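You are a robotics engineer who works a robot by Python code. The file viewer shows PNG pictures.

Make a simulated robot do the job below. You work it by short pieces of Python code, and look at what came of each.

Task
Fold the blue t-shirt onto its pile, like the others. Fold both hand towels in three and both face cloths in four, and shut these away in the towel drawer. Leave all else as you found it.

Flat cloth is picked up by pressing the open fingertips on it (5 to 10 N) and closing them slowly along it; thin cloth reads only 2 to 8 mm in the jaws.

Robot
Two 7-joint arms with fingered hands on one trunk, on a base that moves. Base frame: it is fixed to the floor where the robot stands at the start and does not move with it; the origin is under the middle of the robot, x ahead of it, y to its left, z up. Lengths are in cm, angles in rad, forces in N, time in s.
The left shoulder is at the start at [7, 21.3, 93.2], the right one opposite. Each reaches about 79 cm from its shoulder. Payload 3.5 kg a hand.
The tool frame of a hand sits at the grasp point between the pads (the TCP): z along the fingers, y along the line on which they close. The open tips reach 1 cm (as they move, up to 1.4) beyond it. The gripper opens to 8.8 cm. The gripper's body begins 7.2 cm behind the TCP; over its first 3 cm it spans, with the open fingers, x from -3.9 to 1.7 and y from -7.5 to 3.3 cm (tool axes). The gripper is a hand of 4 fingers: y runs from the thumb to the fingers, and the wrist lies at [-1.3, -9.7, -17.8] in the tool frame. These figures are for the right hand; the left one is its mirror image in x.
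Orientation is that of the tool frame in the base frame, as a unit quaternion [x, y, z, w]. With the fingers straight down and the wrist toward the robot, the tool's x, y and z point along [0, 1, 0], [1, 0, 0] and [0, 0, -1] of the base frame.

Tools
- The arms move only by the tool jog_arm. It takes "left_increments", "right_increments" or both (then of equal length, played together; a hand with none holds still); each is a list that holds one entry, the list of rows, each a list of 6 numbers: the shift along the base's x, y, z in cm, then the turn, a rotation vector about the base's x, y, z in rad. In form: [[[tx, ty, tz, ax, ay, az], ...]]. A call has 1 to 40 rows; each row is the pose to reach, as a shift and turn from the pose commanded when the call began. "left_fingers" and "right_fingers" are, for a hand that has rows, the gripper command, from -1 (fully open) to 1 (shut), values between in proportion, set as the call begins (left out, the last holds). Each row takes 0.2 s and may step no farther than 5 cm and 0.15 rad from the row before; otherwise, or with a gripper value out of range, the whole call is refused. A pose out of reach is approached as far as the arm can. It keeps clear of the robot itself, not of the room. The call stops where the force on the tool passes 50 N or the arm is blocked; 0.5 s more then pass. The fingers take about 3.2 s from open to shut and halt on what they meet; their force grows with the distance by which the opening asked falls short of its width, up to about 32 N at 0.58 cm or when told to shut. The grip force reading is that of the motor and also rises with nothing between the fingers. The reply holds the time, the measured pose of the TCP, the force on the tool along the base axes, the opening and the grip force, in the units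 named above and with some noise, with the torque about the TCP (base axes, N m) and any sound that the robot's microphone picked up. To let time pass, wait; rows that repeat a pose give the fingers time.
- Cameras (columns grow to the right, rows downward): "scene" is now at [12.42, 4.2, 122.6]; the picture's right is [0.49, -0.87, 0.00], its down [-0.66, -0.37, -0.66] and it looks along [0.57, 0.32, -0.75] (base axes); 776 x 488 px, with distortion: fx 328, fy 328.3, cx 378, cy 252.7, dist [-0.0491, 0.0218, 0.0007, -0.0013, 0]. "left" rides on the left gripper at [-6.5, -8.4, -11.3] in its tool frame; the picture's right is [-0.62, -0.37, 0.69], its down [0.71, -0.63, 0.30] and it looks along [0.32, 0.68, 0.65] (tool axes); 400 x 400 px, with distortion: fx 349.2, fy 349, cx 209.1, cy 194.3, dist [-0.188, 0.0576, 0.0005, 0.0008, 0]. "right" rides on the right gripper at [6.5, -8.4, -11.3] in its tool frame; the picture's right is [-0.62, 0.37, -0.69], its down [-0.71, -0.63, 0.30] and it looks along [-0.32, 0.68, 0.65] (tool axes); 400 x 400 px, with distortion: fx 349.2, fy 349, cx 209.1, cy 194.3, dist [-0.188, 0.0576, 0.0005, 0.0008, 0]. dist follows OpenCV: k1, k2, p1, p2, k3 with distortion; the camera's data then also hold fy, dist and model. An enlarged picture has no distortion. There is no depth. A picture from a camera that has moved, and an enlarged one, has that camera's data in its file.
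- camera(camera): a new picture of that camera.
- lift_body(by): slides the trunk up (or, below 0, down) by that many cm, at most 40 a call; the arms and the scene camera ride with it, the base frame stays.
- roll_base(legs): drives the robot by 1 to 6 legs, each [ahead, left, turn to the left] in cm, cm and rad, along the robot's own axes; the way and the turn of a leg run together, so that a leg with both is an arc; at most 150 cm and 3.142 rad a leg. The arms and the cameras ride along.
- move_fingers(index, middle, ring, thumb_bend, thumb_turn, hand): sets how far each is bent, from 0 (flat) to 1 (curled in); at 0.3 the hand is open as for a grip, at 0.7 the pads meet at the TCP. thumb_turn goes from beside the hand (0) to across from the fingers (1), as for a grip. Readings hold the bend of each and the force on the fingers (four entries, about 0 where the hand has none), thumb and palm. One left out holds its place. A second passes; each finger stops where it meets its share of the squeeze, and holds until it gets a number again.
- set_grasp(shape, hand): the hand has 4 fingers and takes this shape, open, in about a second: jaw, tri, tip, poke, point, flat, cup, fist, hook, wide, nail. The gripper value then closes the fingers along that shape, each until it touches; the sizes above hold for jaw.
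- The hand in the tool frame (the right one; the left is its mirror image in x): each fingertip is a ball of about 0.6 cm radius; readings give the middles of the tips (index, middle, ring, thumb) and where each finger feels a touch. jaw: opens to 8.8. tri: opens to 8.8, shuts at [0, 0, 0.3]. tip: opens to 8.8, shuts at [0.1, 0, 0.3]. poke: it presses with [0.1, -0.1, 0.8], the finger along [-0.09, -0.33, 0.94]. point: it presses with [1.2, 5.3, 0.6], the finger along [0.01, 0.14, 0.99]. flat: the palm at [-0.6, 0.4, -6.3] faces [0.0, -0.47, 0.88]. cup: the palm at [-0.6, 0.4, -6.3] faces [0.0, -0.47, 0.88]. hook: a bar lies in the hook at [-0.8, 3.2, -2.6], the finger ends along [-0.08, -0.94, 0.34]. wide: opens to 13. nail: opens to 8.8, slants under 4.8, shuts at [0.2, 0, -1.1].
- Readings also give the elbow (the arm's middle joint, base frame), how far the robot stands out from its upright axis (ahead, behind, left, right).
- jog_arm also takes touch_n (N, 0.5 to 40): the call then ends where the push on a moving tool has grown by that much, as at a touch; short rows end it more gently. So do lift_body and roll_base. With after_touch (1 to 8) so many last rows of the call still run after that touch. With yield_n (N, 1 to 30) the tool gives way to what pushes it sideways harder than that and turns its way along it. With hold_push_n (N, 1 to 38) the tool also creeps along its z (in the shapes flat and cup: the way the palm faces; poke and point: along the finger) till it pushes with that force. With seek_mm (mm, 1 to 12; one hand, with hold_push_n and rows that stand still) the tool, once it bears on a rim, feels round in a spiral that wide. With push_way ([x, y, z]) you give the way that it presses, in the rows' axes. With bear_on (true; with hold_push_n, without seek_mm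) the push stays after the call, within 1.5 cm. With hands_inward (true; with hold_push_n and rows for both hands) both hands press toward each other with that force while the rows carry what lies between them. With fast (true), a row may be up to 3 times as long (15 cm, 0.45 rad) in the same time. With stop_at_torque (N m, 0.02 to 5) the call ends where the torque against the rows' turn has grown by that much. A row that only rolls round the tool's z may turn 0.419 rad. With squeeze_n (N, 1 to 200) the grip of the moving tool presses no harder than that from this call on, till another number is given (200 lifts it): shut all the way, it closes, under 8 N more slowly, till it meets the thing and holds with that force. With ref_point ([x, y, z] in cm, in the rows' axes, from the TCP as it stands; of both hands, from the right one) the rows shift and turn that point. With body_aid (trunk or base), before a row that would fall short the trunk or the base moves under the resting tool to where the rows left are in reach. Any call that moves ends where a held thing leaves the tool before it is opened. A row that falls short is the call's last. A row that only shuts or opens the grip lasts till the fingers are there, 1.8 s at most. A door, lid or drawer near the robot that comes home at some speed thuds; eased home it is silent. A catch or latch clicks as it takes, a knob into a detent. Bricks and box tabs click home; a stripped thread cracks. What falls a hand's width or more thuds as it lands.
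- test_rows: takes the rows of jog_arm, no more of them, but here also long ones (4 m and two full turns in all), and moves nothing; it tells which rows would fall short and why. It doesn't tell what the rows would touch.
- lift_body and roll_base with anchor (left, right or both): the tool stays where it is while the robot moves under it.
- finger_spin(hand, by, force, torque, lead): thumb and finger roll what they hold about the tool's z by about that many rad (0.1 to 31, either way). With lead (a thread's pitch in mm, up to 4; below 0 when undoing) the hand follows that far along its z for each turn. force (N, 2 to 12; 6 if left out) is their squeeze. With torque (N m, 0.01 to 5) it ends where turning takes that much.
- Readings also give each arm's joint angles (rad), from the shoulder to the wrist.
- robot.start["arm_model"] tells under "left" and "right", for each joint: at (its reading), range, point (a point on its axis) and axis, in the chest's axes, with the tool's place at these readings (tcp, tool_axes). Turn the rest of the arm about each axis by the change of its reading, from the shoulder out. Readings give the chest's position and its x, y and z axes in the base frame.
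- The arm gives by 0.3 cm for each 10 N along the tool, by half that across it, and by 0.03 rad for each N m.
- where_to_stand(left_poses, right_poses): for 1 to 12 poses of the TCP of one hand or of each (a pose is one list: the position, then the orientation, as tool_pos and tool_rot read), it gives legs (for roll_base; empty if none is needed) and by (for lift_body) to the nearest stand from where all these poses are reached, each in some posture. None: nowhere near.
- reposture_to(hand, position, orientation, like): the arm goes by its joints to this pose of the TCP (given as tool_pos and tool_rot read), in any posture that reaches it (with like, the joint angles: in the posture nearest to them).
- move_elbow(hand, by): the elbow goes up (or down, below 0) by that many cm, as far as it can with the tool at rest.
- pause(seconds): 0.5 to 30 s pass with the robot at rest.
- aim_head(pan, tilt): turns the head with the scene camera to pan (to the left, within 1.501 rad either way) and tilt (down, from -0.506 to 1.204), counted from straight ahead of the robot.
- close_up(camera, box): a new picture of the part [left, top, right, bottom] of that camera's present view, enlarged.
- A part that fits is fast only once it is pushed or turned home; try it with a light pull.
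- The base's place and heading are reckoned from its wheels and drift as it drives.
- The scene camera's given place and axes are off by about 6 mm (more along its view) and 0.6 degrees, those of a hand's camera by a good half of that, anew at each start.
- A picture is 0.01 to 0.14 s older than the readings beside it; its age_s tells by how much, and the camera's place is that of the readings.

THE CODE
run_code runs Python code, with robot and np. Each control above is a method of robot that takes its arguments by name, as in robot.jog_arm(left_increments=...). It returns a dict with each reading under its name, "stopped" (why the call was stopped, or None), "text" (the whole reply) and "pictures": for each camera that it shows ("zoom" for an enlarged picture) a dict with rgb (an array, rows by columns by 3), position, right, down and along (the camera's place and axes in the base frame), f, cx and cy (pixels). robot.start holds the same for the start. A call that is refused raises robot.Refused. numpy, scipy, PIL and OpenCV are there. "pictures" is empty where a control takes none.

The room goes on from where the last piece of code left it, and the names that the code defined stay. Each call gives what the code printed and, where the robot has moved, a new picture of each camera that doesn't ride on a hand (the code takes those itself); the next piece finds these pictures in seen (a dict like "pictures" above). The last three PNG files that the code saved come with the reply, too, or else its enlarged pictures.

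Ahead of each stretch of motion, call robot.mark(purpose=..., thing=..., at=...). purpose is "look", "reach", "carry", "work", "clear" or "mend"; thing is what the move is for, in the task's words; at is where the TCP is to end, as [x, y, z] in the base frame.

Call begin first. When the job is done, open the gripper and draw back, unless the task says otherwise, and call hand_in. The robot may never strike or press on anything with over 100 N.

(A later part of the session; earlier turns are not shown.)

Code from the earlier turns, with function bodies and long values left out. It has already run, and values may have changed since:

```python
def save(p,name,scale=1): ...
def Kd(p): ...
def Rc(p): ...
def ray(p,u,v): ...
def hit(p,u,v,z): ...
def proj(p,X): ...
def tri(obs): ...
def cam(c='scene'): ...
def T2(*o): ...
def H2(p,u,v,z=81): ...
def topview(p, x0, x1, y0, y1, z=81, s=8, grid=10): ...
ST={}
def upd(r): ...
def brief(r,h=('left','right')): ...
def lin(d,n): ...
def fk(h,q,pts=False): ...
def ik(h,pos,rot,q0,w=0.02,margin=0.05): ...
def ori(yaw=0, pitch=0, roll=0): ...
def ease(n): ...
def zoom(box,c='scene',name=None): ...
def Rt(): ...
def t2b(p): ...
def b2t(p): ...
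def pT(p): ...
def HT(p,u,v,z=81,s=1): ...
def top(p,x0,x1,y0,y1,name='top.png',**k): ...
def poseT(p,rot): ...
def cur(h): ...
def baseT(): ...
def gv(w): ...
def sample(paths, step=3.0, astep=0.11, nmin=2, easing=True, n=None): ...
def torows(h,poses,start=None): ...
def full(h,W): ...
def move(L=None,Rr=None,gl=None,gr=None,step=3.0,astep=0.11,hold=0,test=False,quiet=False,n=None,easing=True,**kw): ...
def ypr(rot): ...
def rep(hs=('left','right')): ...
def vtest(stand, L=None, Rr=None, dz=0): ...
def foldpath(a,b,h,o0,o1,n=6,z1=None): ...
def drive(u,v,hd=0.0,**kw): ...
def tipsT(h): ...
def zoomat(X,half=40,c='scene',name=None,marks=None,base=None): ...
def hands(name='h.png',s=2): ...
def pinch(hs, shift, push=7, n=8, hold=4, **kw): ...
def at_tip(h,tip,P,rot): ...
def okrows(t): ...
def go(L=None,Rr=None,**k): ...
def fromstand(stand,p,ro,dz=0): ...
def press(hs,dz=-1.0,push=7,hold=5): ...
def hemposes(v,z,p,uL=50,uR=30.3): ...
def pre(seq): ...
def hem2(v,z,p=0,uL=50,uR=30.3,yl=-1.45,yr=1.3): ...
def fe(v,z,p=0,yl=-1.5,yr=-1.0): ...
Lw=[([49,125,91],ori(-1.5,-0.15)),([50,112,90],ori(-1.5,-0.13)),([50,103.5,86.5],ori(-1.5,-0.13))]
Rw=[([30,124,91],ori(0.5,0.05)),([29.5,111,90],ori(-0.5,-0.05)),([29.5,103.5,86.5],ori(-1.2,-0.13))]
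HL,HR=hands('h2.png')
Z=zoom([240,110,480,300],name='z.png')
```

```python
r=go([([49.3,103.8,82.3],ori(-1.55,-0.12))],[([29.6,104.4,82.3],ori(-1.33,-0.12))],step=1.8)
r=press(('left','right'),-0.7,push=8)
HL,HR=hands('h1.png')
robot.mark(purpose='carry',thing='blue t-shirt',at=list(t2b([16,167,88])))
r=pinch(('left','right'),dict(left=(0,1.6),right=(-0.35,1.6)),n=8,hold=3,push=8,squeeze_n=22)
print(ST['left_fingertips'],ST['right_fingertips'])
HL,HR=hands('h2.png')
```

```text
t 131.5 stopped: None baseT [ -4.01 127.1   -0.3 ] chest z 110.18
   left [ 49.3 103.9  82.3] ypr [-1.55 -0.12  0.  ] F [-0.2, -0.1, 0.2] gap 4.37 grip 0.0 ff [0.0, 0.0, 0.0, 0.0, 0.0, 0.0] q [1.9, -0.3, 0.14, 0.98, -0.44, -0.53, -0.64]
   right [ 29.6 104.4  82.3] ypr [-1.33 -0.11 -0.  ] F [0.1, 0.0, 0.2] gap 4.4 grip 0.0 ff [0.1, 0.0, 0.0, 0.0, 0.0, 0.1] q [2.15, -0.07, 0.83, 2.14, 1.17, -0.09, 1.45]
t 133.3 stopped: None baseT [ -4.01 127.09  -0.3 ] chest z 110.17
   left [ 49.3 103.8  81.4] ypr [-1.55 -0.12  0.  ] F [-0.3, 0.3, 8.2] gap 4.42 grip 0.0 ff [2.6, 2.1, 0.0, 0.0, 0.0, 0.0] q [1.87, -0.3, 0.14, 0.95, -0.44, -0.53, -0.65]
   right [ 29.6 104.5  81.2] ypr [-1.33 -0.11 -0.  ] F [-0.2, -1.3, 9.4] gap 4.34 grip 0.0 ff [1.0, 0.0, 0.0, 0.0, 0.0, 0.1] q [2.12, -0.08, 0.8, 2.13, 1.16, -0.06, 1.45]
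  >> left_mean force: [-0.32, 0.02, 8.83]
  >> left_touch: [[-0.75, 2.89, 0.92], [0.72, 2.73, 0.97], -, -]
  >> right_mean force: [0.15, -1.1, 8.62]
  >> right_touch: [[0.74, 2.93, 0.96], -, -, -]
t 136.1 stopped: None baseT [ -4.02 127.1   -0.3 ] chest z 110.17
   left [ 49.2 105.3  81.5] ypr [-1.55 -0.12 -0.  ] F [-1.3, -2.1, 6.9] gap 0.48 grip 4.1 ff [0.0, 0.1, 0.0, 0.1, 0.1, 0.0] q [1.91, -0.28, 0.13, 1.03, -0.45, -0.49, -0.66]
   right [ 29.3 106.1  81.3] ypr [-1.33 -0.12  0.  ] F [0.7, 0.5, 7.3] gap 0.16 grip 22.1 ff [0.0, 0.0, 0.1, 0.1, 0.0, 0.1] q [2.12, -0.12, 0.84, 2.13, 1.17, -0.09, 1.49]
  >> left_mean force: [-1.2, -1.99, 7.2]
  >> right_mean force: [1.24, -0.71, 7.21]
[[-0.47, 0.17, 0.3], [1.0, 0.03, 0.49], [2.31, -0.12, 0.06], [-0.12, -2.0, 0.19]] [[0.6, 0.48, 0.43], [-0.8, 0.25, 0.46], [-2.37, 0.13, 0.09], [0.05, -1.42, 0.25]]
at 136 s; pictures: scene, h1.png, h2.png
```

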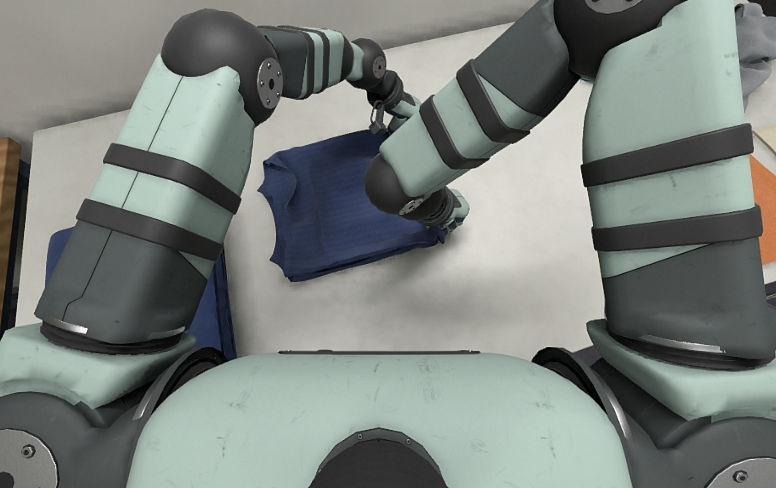

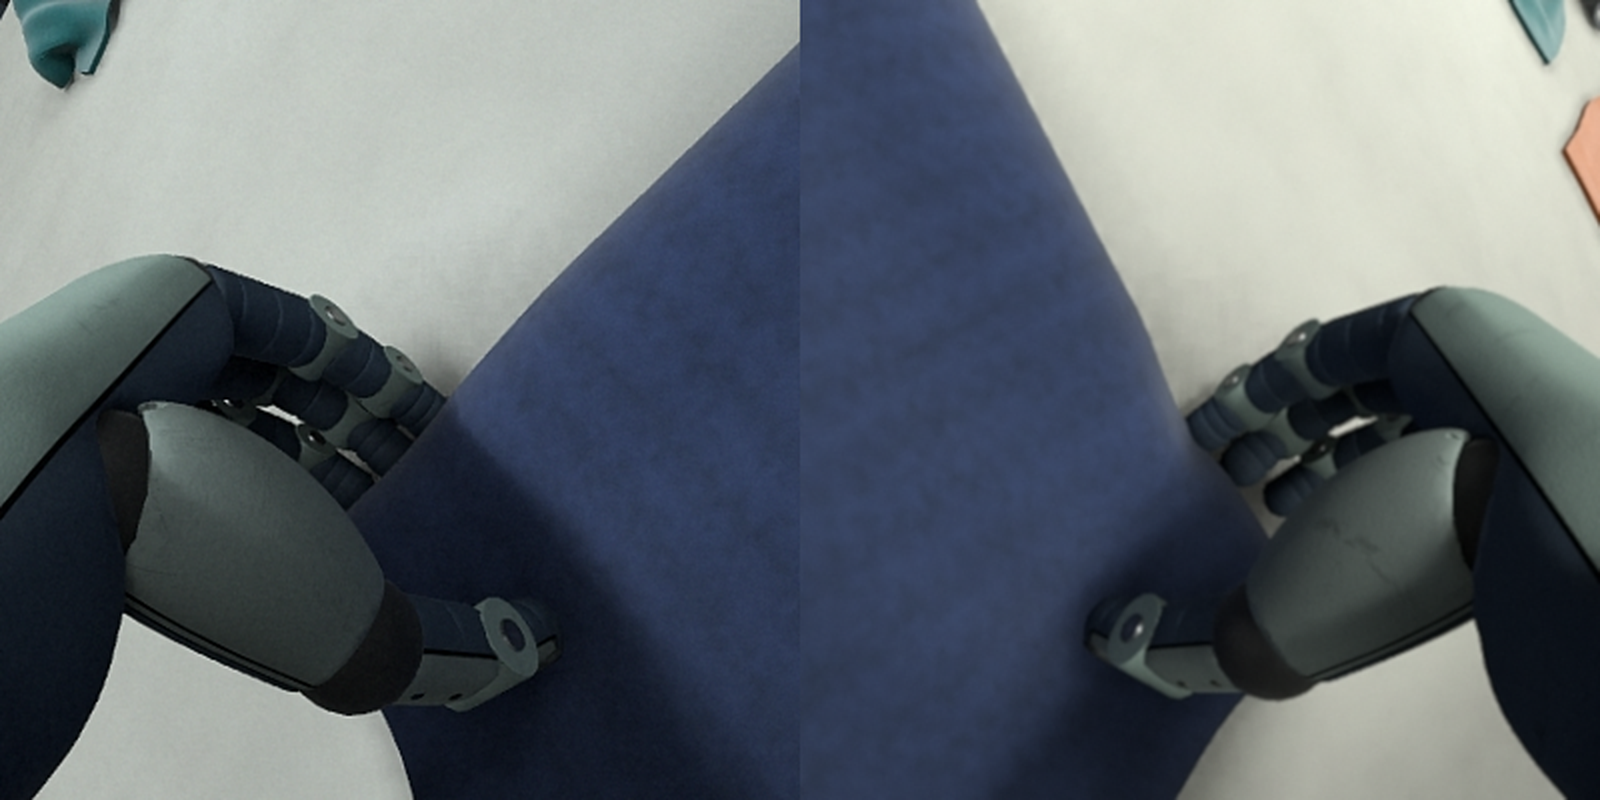

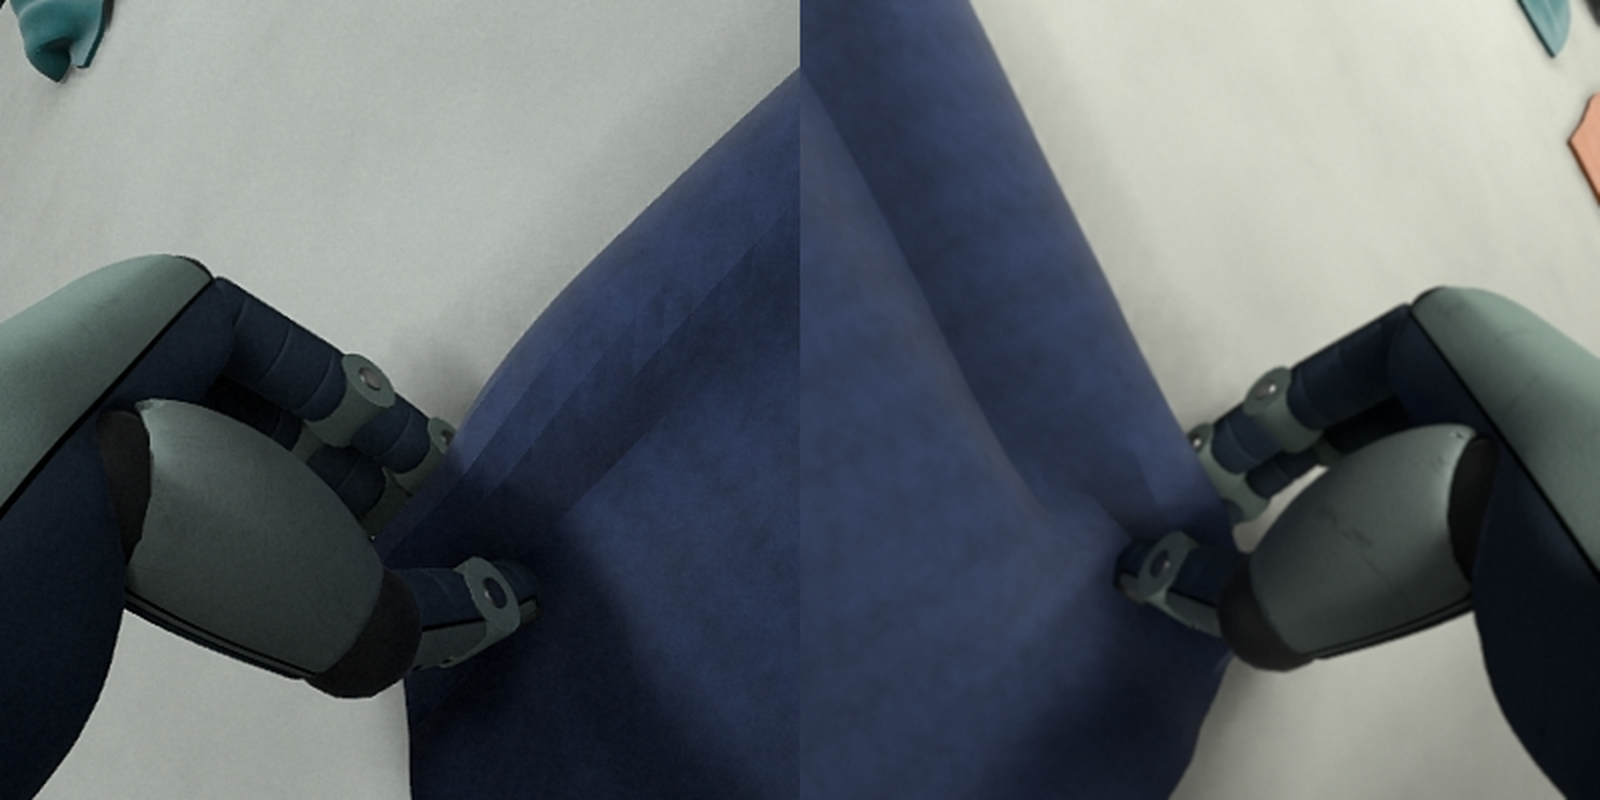

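```python
r=upd(robot.jog_arm(left_increments=[[[0,0,0.15,0,0,0],[0,0,0.3,0,0,0],[0,0,0.3,0,0,0],[0,0,0.3,0,0,0]]],left_fingers=1,squeeze_n=24)); rep()
print(ST['left_fingertips'],ST['left_bend'],ST['right_fingertips'],ST['right_bend'])
HL,HR=hands('h2.png')
```

```text
t 137.2 stopped: None baseT [ -4.01 127.1   -0.3 ] chest z 110.17
   left [ 49.2 105.5  81.6] ypr [-1.55 -0.12 -0.  ] F [-1.5, -0.1, 4.7] gap 0.0 grip 23.6 ff [0.0, 0.0, 0.0, 0.0, 0.0, 0.0] q [1.91, -0.28, 0.12, 1.04, -0.46, -0.49, -0.66]
   right [ 29.3 106.   81.4] ypr [-1.33 -0.12  0.  ] F [2.1, -0.7, 7.6] gap 0.0 grip 22.0 ff [0.0, 0.0, 0.1, 0.0, 0.1, 0.1] q [2.12, -0.12, 0.84, 2.13, 1.17, -0.09, 1.49]
  >> left_mean force: [-1.47, -0.15, 4.79]
  >> right_mean force: [1.91, -0.71, 7.6]
[[-0.48, -0.06, 0.3], [1.0, 0.03, 0.49], [2.29, -0.13, 0.11], [0.0, -1.57, 0.17]] [0.71, 0.71, 0.72, 0.62, 1.0] [[0.56, 0.28, 0.43], [-1.0, 0.09, 0.4], [-2.33, -0.02, 0.06], [0.08, -1.61, 0.27]] [0.7, 0.71, 0.71, 0.63, 1.0]
at 138 s; pictures: scene, h2.png
```

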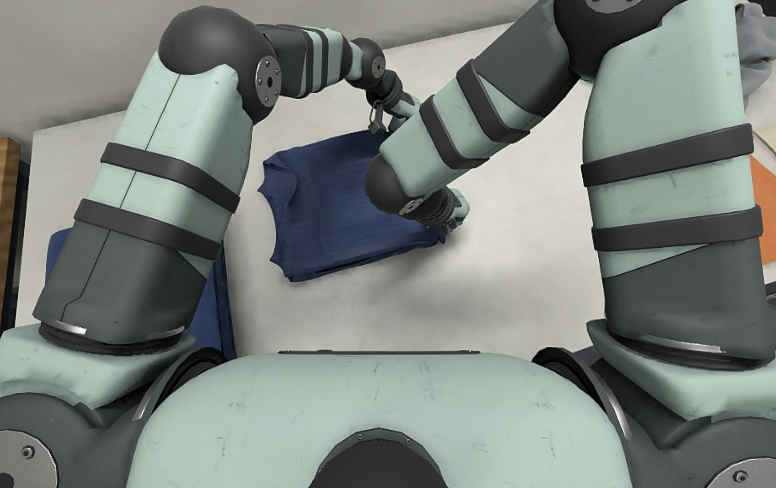

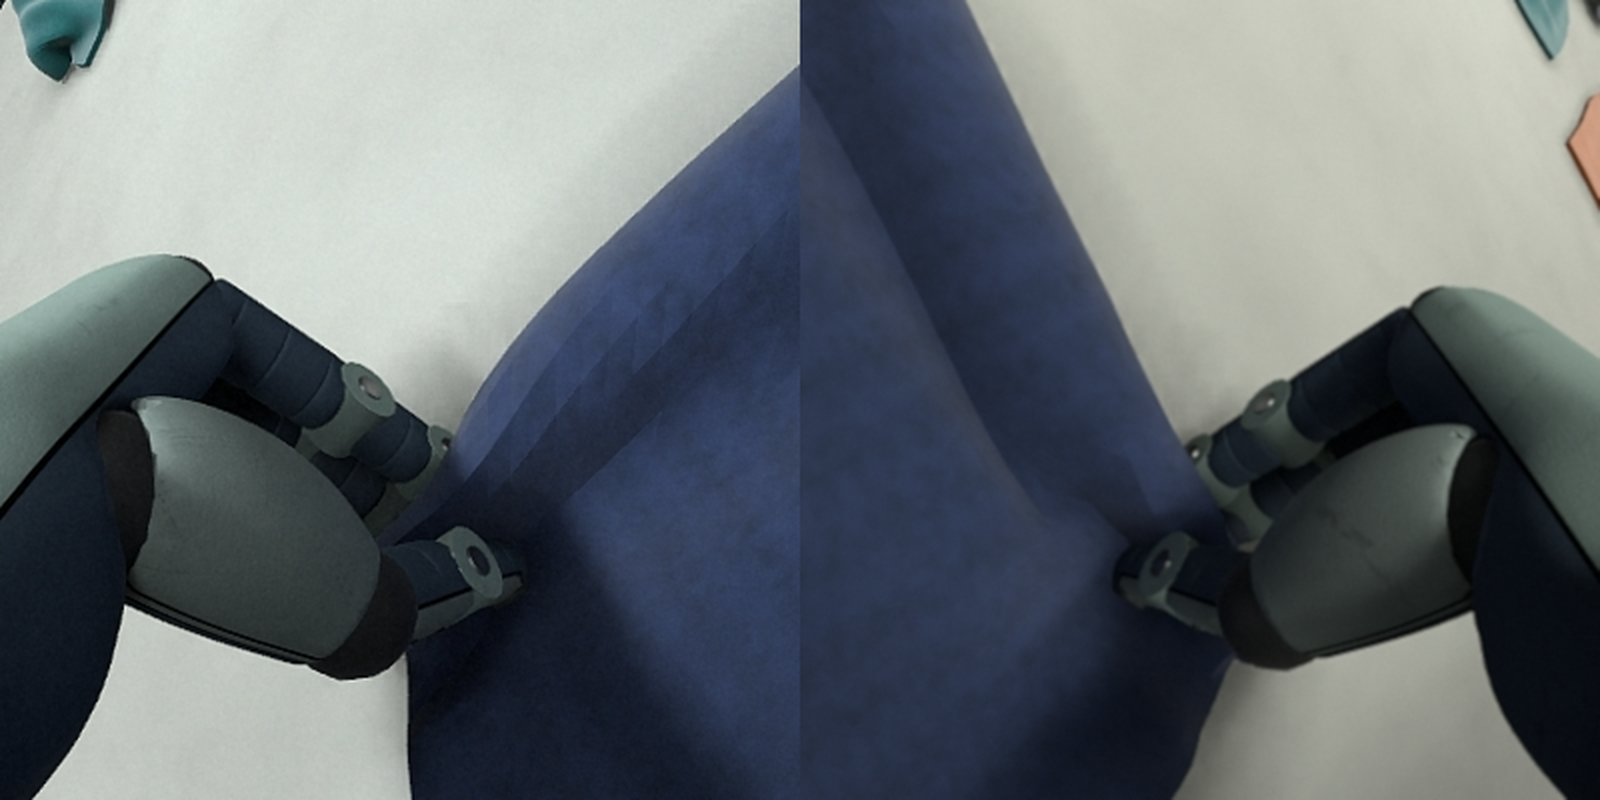

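```python
Lw=[([49.3,107,87],ori(-1.55,-0.12)),([49.3,110,94],ori(-1.55,-0.1)),([49.3,112,102],ori(-1.55,-0.05))]
Rw=[([29.3,107.3,87],ori(-1.3,-0.12)),([29.3,110.2,94],ori(-1.25,-0.1)),([29.3,112.2,102],ori(-1.2,-0.05))]
r=go(Lw,Rw,step=2.4)
HL,HR=hands('h1.png')
r=upd(robot.lift_body(by=17)); rep()
HL,HR=hands('h2.png')
def lay(u,z,p,vc=157.5,w=10.1): return ([u,vc+w,z],ori(0,p)),([u,vc-w,z],ori(0.25,p))
seq=[lay(52,119,0),lay(48,114,0.1),lay(35,103,0.4),lay(25,94,0.6),lay(17,88.5,0.7)]
for st in((-18,157.5,0),(-21,157.5,0),(-24,157.5,0)):
    L_,R_=pre(seq); print(st,[s[:130].replace('hand would fall short','') for s in vtest(st,L_,R_,0)])
```

```text
t 140.4 stopped: None baseT [ -4.01 127.1   -0.3 ] chest z 110.16
   left [ 49.3 112.1 101.8] ypr [-1.55 -0.05  0.  ] F [-1.8, 0.1, -1.0] gap 0.0 grip 23.6 ff [0.0, 0.0, 0.0, 0.0, 0.0, 0.0] q [2.42, -0.07, 0.16, 1.33, -0.63, -0.69, -0.6]
   right [ 29.2 112.3 101.7] ypr [-1.21 -0.05 -0.01] F [1.5, 0.1, -0.6] gap 0.0 grip 22.1 ff [0.0, 0.0, 0.1, 0.0, 0.0, 0.1] q [2.72, -0.11, 1.16, 2.06, 1.26, -0.67, 1.18]
t 144.7 stopped: None baseT [ -4.01 127.1   -0.3 ] chest z 127.09
   left [ 49.4 112.  118.7] ypr [-1.55 -0.05  0.  ] F [-1.6, -0.3, -0.6] gap 0.0 grip 23.8 ff [0.1, 0.0, 0.0, 0.1, 0.0, 0.0] q [2.42, -0.07, 0.16, 1.33, -0.62, -0.69, -0.6]
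   right [ 29.3 112.3 118.6] ypr [-1.2  -0.05 -0.01] F [1.7, 0.2, -0.6] gap 0.0 grip 22.3 ff [0.1, 0.0, 0.1, 0.0, 0.1, 0.0] q [2.71, -0.1, 1.17, 2.06, 1.27, -0.67, 1.17]
(-18, 157.5, 0) ['left : row 4, 5 (row 4: joint 2, 5 at its end (1 is at the shoulder); short by 6.7 cm and 0.105 rad; no clear', "right : row 4, 5 (row 4: the arm would meet the robot's body; short by 5.0 cm and 0.07 rad; another posture o"]
(-21, 157.5, 0) ['left : row 5 (row 5: joint 6 at its end (1 is at the shoulder); short by 1.1 cm and 0.017 rad; no clear postu']
(-24, 157.5, 0) ['left : row 1, 4, 5 (row 1: the arm is stretched; short by 2.1 cm and 0.105 rad; another posture of the arm re', 'right : row 1 (row 1: the arm is stretched; short by 1.9 cm and 0.052 rad; another posture of the arm reaches']
at 145 s; pictures: scene, h1.png, h2.png
```

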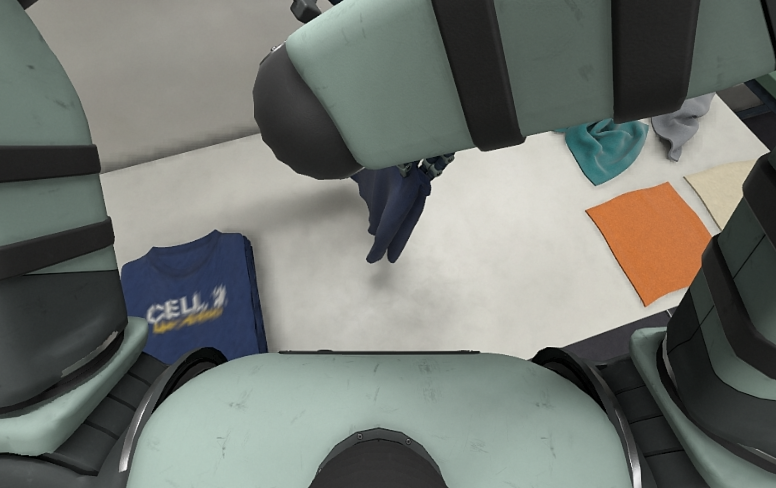

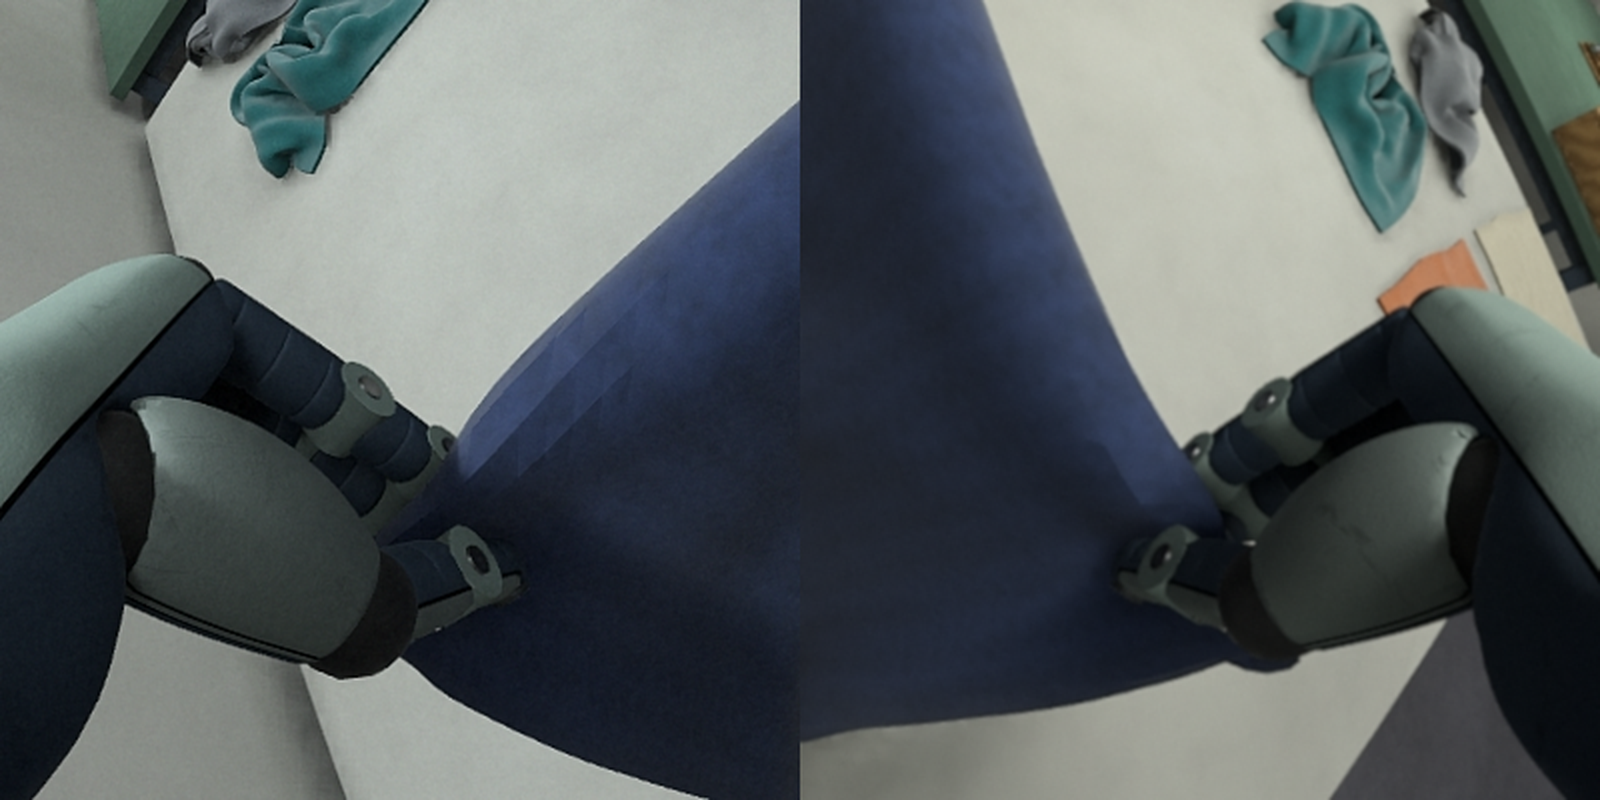

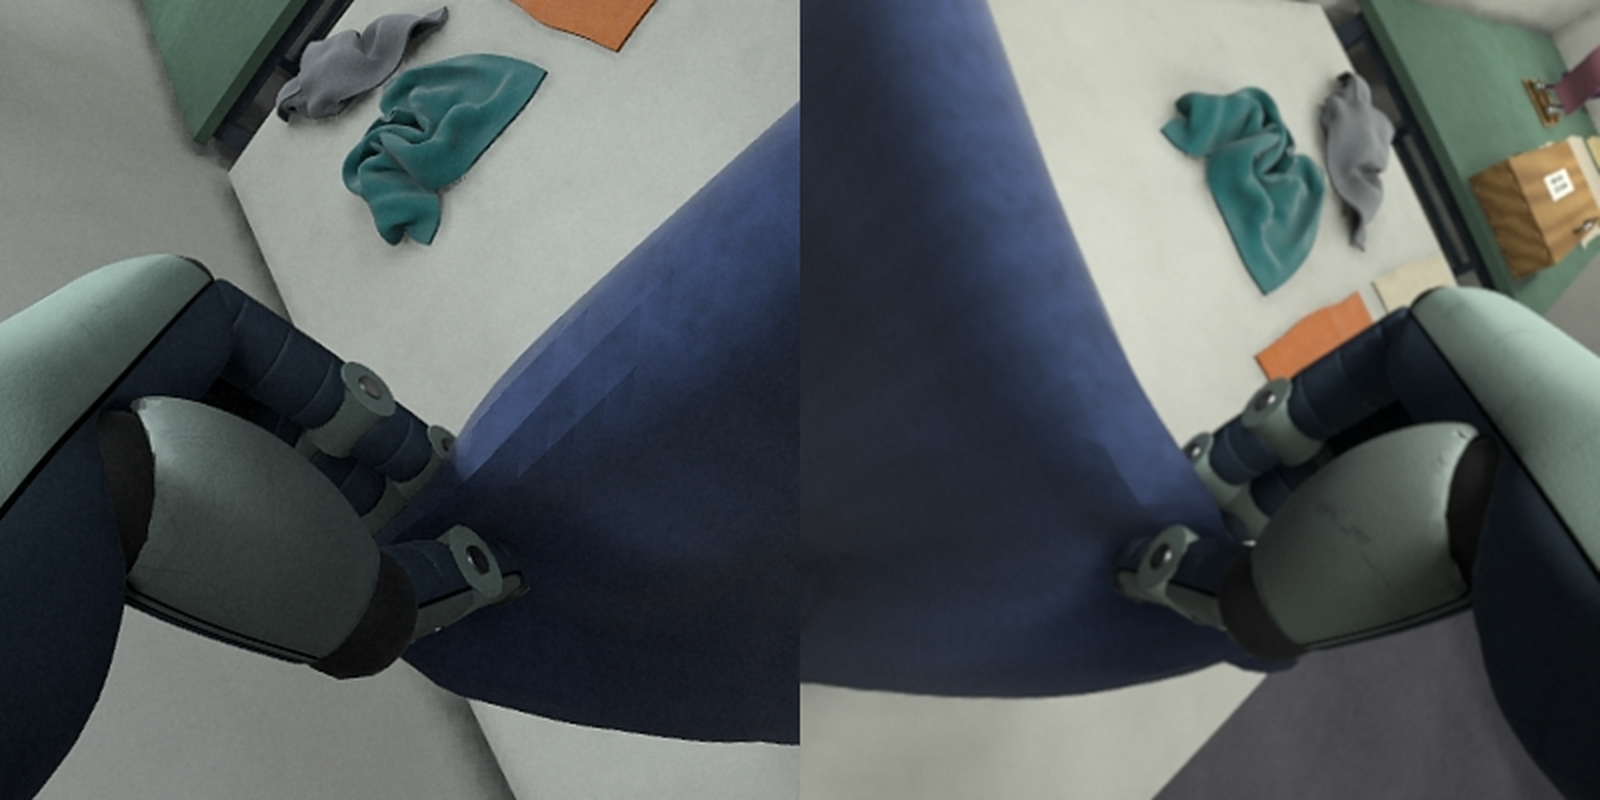

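```python
pl,_=cur('left');pr,_=cur('right'); c0=(pl+pr)/2; half=np.linalg.norm(pl-pr)/2-0.05; print(c0,half)
b=baseT(); c1=np.array([b[0]+67*np.cos(b[2]),b[1]+67*np.sin(b[2]),120.0])
Lw=[];Rw=[]
for s in np.linspace(0,1,7)[1:]:
    yaw=-np.pi/2+s*(np.pi/2+b[2]); c=c0+(c1-c0)*s; e=np.array([-np.sin(yaw),np.cos(yaw),0])
    Lw.append((c+half*e,ori(yaw+0.02-0.12*s,-0.05+0.15*s))); Rw.append((c-half*e,ori(yaw+0.37-0.17*s,-0.05+0.15*s)))
r=go(Lw,Rw,step=2.2,astep=0.08)
r=drive(-21,157.3,0)
S=cam(); save(S,'s.png',2)
```

```text
[ 39.36 112.19 118.66] 9.996903751902867
t 149.3 stopped: None baseT [ -4.01 127.1   -0.3 ] chest z 127.08
   left [ 62.9 116.9 120.1] ypr [-0.4  0.1  0. ] F [-0.7, -2.7, -1.1] gap 0.0 grip 23.7 ff [0.1, 0.0, 0.0, 0.1, 0.1, 0.0] q [2.44, -0.16, 0.1, 1.32, 0.01, -0.36, 0.09]
   right [ 57.1  97.8 120. ] ypr [-0.1  0.1  0. ] F [0.7, 3.1, -0.4] gap 0.0 grip 21.9 ff [0.1, 0.0, 0.0, 0.0, 0.0, 0.1] q [2.32, 0.16, 0.62, 1.28, 0.51, -0.29, -0.45]
t 151.7 stopped: None baseT [-21.62 157.66  -0.01] chest z 127.09
   left [ 45.5 167.7 120.1] ypr [-0.11  0.1  -0.  ] F [0.0, -2.2, -0.8] gap 0.0 grip 24.3 ff [0.0, 0.0, 0.0, 0.0, 0.0, 0.1] q [2.43, -0.16, 0.1, 1.3, 0.01, -0.37, 0.09]
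   right [ 45.3 147.7 120.1] ypr [ 0.2  0.1 -0. ] F [-0.4, 3.2, -0.7] gap 0.0 grip 21.9 ff [0.0, 0.0, 0.0, 0.0, 0.1, 0.1] q [2.32, 0.16, 0.62, 1.27, 0.51, -0.29, -0.45]
at 152 s; pictures: scene, s.png
```

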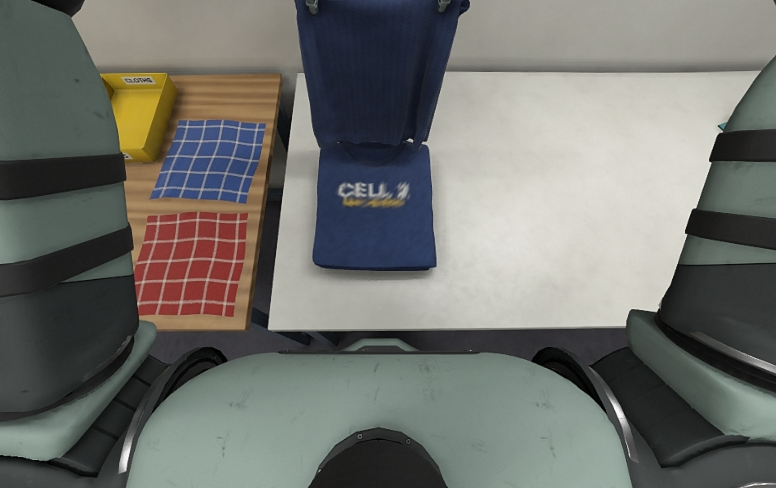

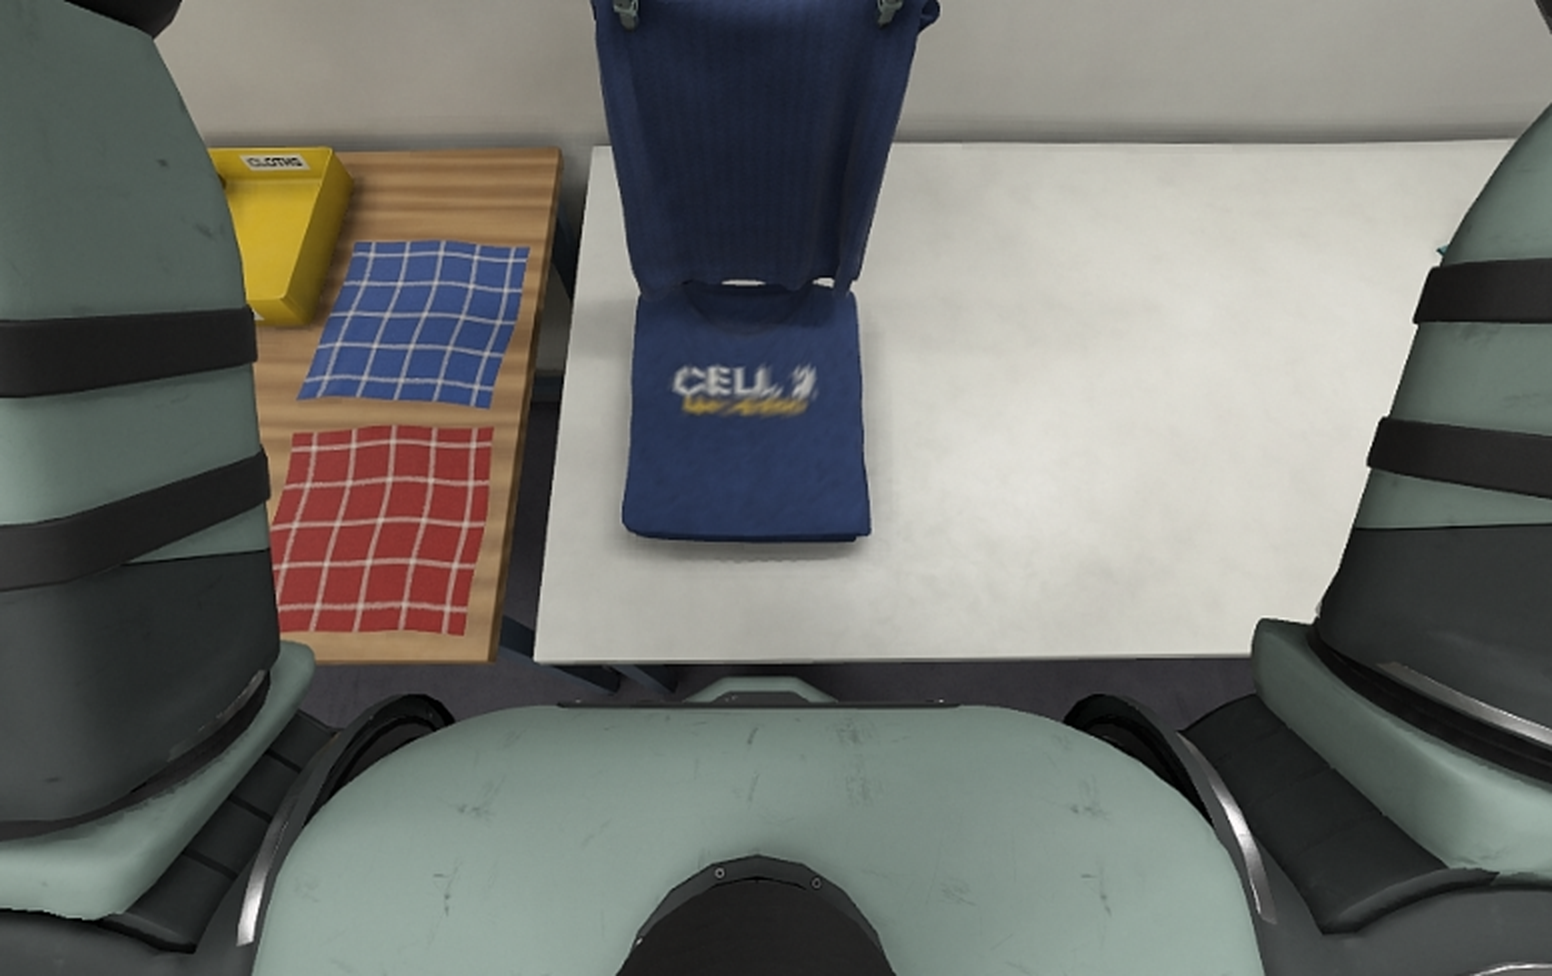

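```python
Z=zoom([290,60,460,180],name='z.png')
for n,(u,v) in dict(nl=(623,522),nr=(871,532),fl=(638,302),fr=(855,294)).items(): print(n,HT(S,u,v,85.5,2))
print('table corner',HT(S,535,660,80,2),HT(S,1250,657,80,2),HT(S,594,146,80,2))
def hitu(p,u,v,U):
    P=pT(p); w=ray(P,u,v); o=P['position']; return np.round(o+w*(U-o[0])/w[0],1)
for u,v in((645,298),(850,288),(740,280),(635,270),(862,268),(597,10),(918,30)): print(hitu(S,u/2,v/2,44),hitu(S,u/2,v/2,47))
print(proj(pT(S),tipsT('left'))*2,proj(pT(S),tipsT('right'))*2)
```

```text
nl [ 14.5 172.1  85.5]
nr [ 13.2 144.7  85.5]
fl [ 44.3 172.3  85.5]
fr [ 45.4 144.5  85.5]
table corner [  0.2 182.1  80. ] [ -0.1 101.4  80. ] [ 78.7 182.4  80. ]
[ 44.  171.2  86.7] [ 47.  172.   82.9]
[ 44.  145.6  88.4] [ 47.  144.9  84.7]
[ 44.  159.1  89.9] [ 47.  159.3  86.3]
[ 44.  171.6  91.8] [ 47.  172.4  88.3]
[ 44.  144.6  92. ] [ 47.  143.9  88.5]
[ 44.  169.4 121.3] [ 47.  170.1 119.5]
[ 44.  144.1 119.7] [ 47.  143.4 117.8]
[[630.5   17.9 ]
 [613.16  18.31]
 [596.    13.23]
 [622.21  29.48]] [[863.63  16.51]
 [883.42  17.62]
 [901.    13.51]
 [867.57  31.02]]
at 154 s; pictures: z.png
```

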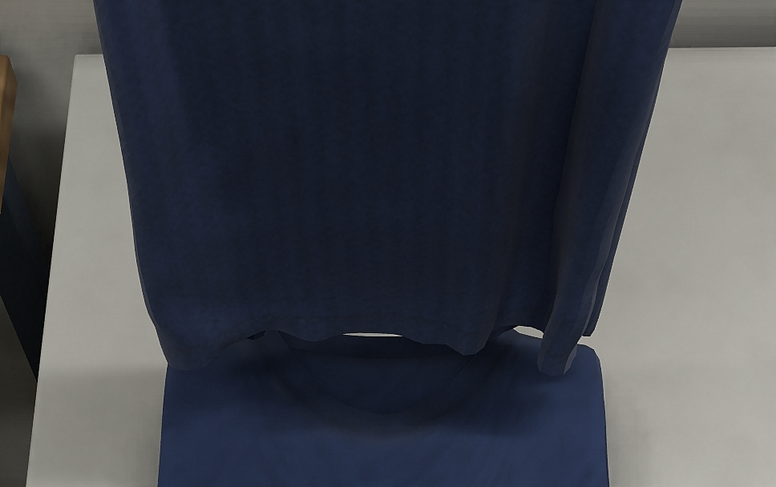

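```python
def lay(u,z,p,vc=158.1,w=9.9): return ([u,vc+w,z],ori(-0.1,p)),([u,vc-w,z],ori(0.2,p))
seq=[lay(50.5,118.5,0.2),lay(50.5,113.8,0.25),lay(44,111.8,0.3),lay(36,104.8,0.4),lay(28,97,0.5)]
L_,R_=pre(seq)
r=go(L_,R_,step=1.8,astep=0.08)
S=cam(); save(S,'s.png',2); HL,HR=hands('h2.png')
```

```text
t 160.1 stopped: None baseT [-21.62 157.65  -0.01] chest z 127.18
   left [ 28.2 167.7  96.9] ypr [-0.1  0.5  0. ] F [0.4, -1.9, -0.9] gap 0.0 grip 24.2 ff [0.1, 0.0, 0.0, 0.0, 0.0, 0.1] q [1.87, -0.07, 0.51, 2.11, 1.16, 1.24, 0.74]
   right [ 28.  148.   96.9] ypr [0.2 0.5 0. ] F [0.4, 1.6, -0.5] gap 0.0 grip 22.3 ff [0.1, 0.0, 0.1, 0.1, 0.0, 0.0] q [1.97, 0.09, 0.24, 2.15, -0.22, 1.28, -0.52]
at 160 s; pictures: scene, s.png, h2.png
```

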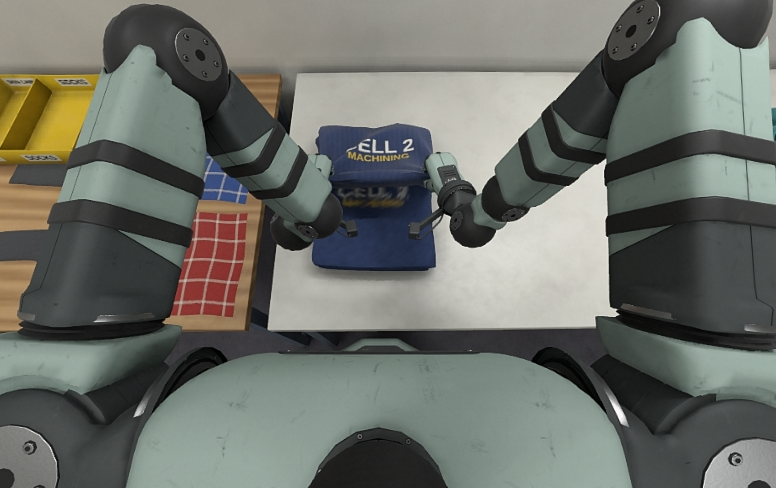

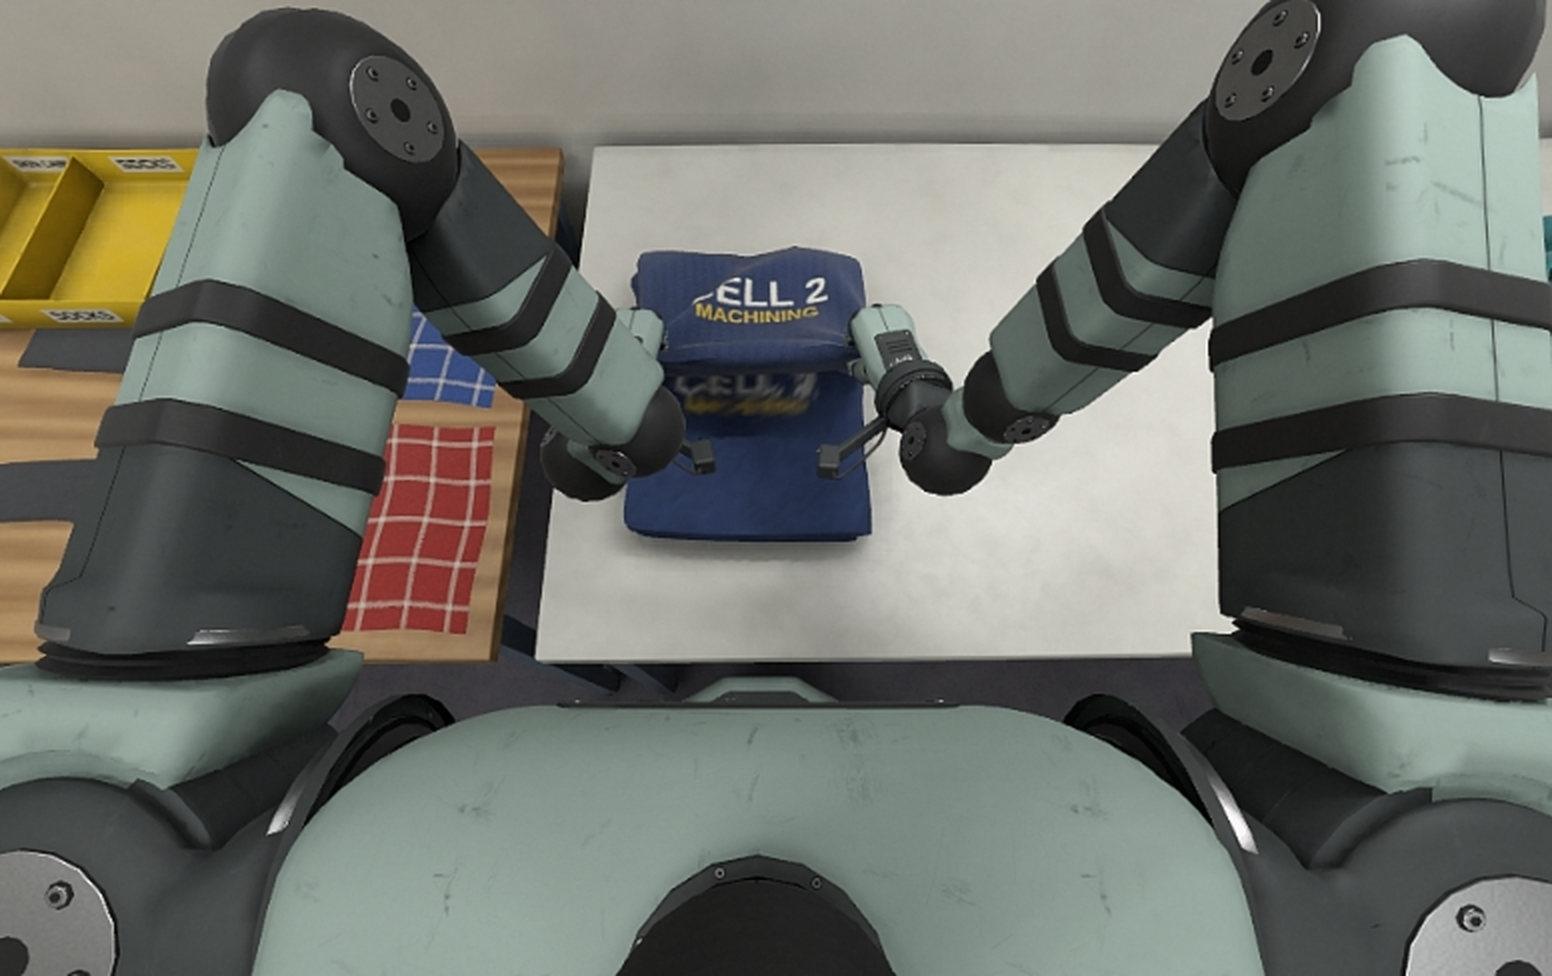

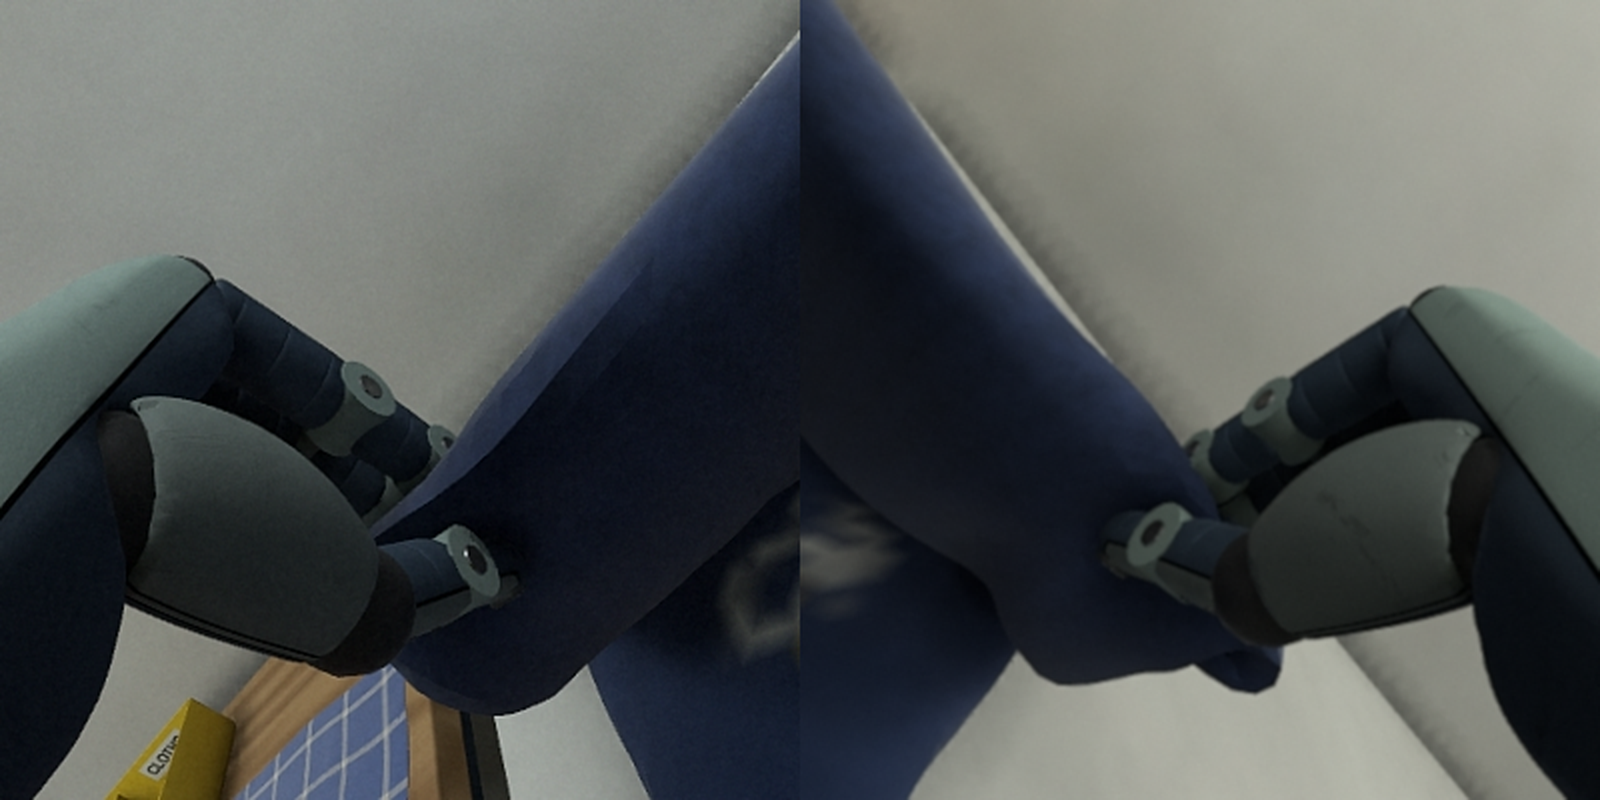

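```python
Z=zoom([300,105,460,215],name='z.png')
for u,v in((640,255),(795,247),(860,262),(750,295),(755,315)): print(HT(S,u,v,88,2))
```

```text
[ 49.7 172.3  88. ]
[ 50.9 152.4  88. ]
[ 48.4 144.2  88. ]
[ 43.2 158.2  88. ]
[ 40.2 157.6  88. ]
at 160 s; pictures: z.png
```

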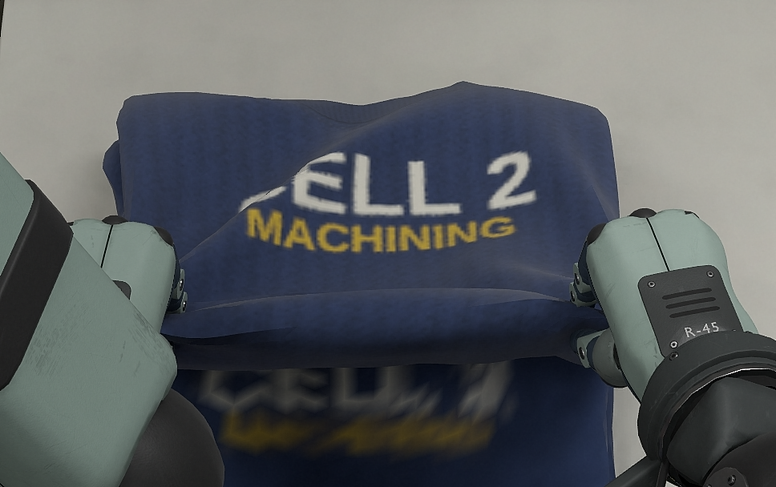

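```python
r=drive(-27.5,157.65,-0.01)
seq=[lay(20,93,0.55,w=9.8),lay(17.8,89.8,0.6,w=9.8)]
L_,R_=pre(seq)
r=go(L_,R_,step=1.6,astep=0.08)
S=cam(); Z=zoom([290,95,470,275],name='z.png'); top(Z,5,60,135,180,s=16,z=87.5,grid=5)
```

```text
t 161.9 stopped: None baseT [-27.44 157.85  -0.01] chest z 127.16
   left [ 22.  167.6  97. ] ypr [-0.11  0.5   0.  ] F [0.2, -1.8, -1.3] gap 0.0 grip 23.9 ff [0.1, 0.0, 0.0, 0.1, 0.1, 0.1] q [1.87, -0.07, 0.52, 2.11, 1.16, 1.24, 0.74]
   right [ 21.9 147.8  97. ] ypr [ 0.2  0.5 -0. ] F [0.6, 1.1, -1.0] gap 0.0 grip 22.1 ff [0.0, 0.0, 0.1, 0.0, 0.0, 0.1] q [1.97, 0.09, 0.24, 2.15, -0.22, 1.28, -0.52]
t 164.9 stopped: None baseT [-27.42 157.84  -0.01] chest z 127.1
   left [ 17.8 167.8  89.7] ypr [-0.1  0.6  0. ] F [0.1, -0.9, -0.4] gap 0.0 grip 23.6 ff [0.0, 0.0, 0.0, 0.0, 0.1, 0.1] q [1.39, 0.27, 0.78, 1.99, 1.14, 1.73, 0.29]
   right [ 18.  148.2  89.7] ypr [ 0.2  0.6 -0. ] F [0.0, 1.3, 0.3] gap 0.0 grip 22.2 ff [0.0, 0.0, 0.0, 0.1, 0.1, 0.1] q [1.67, -0.22, 0.02, 2.04, -0.34, 1.61, -0.33]
at 165 s; pictures: scene, z.png, top.png
```

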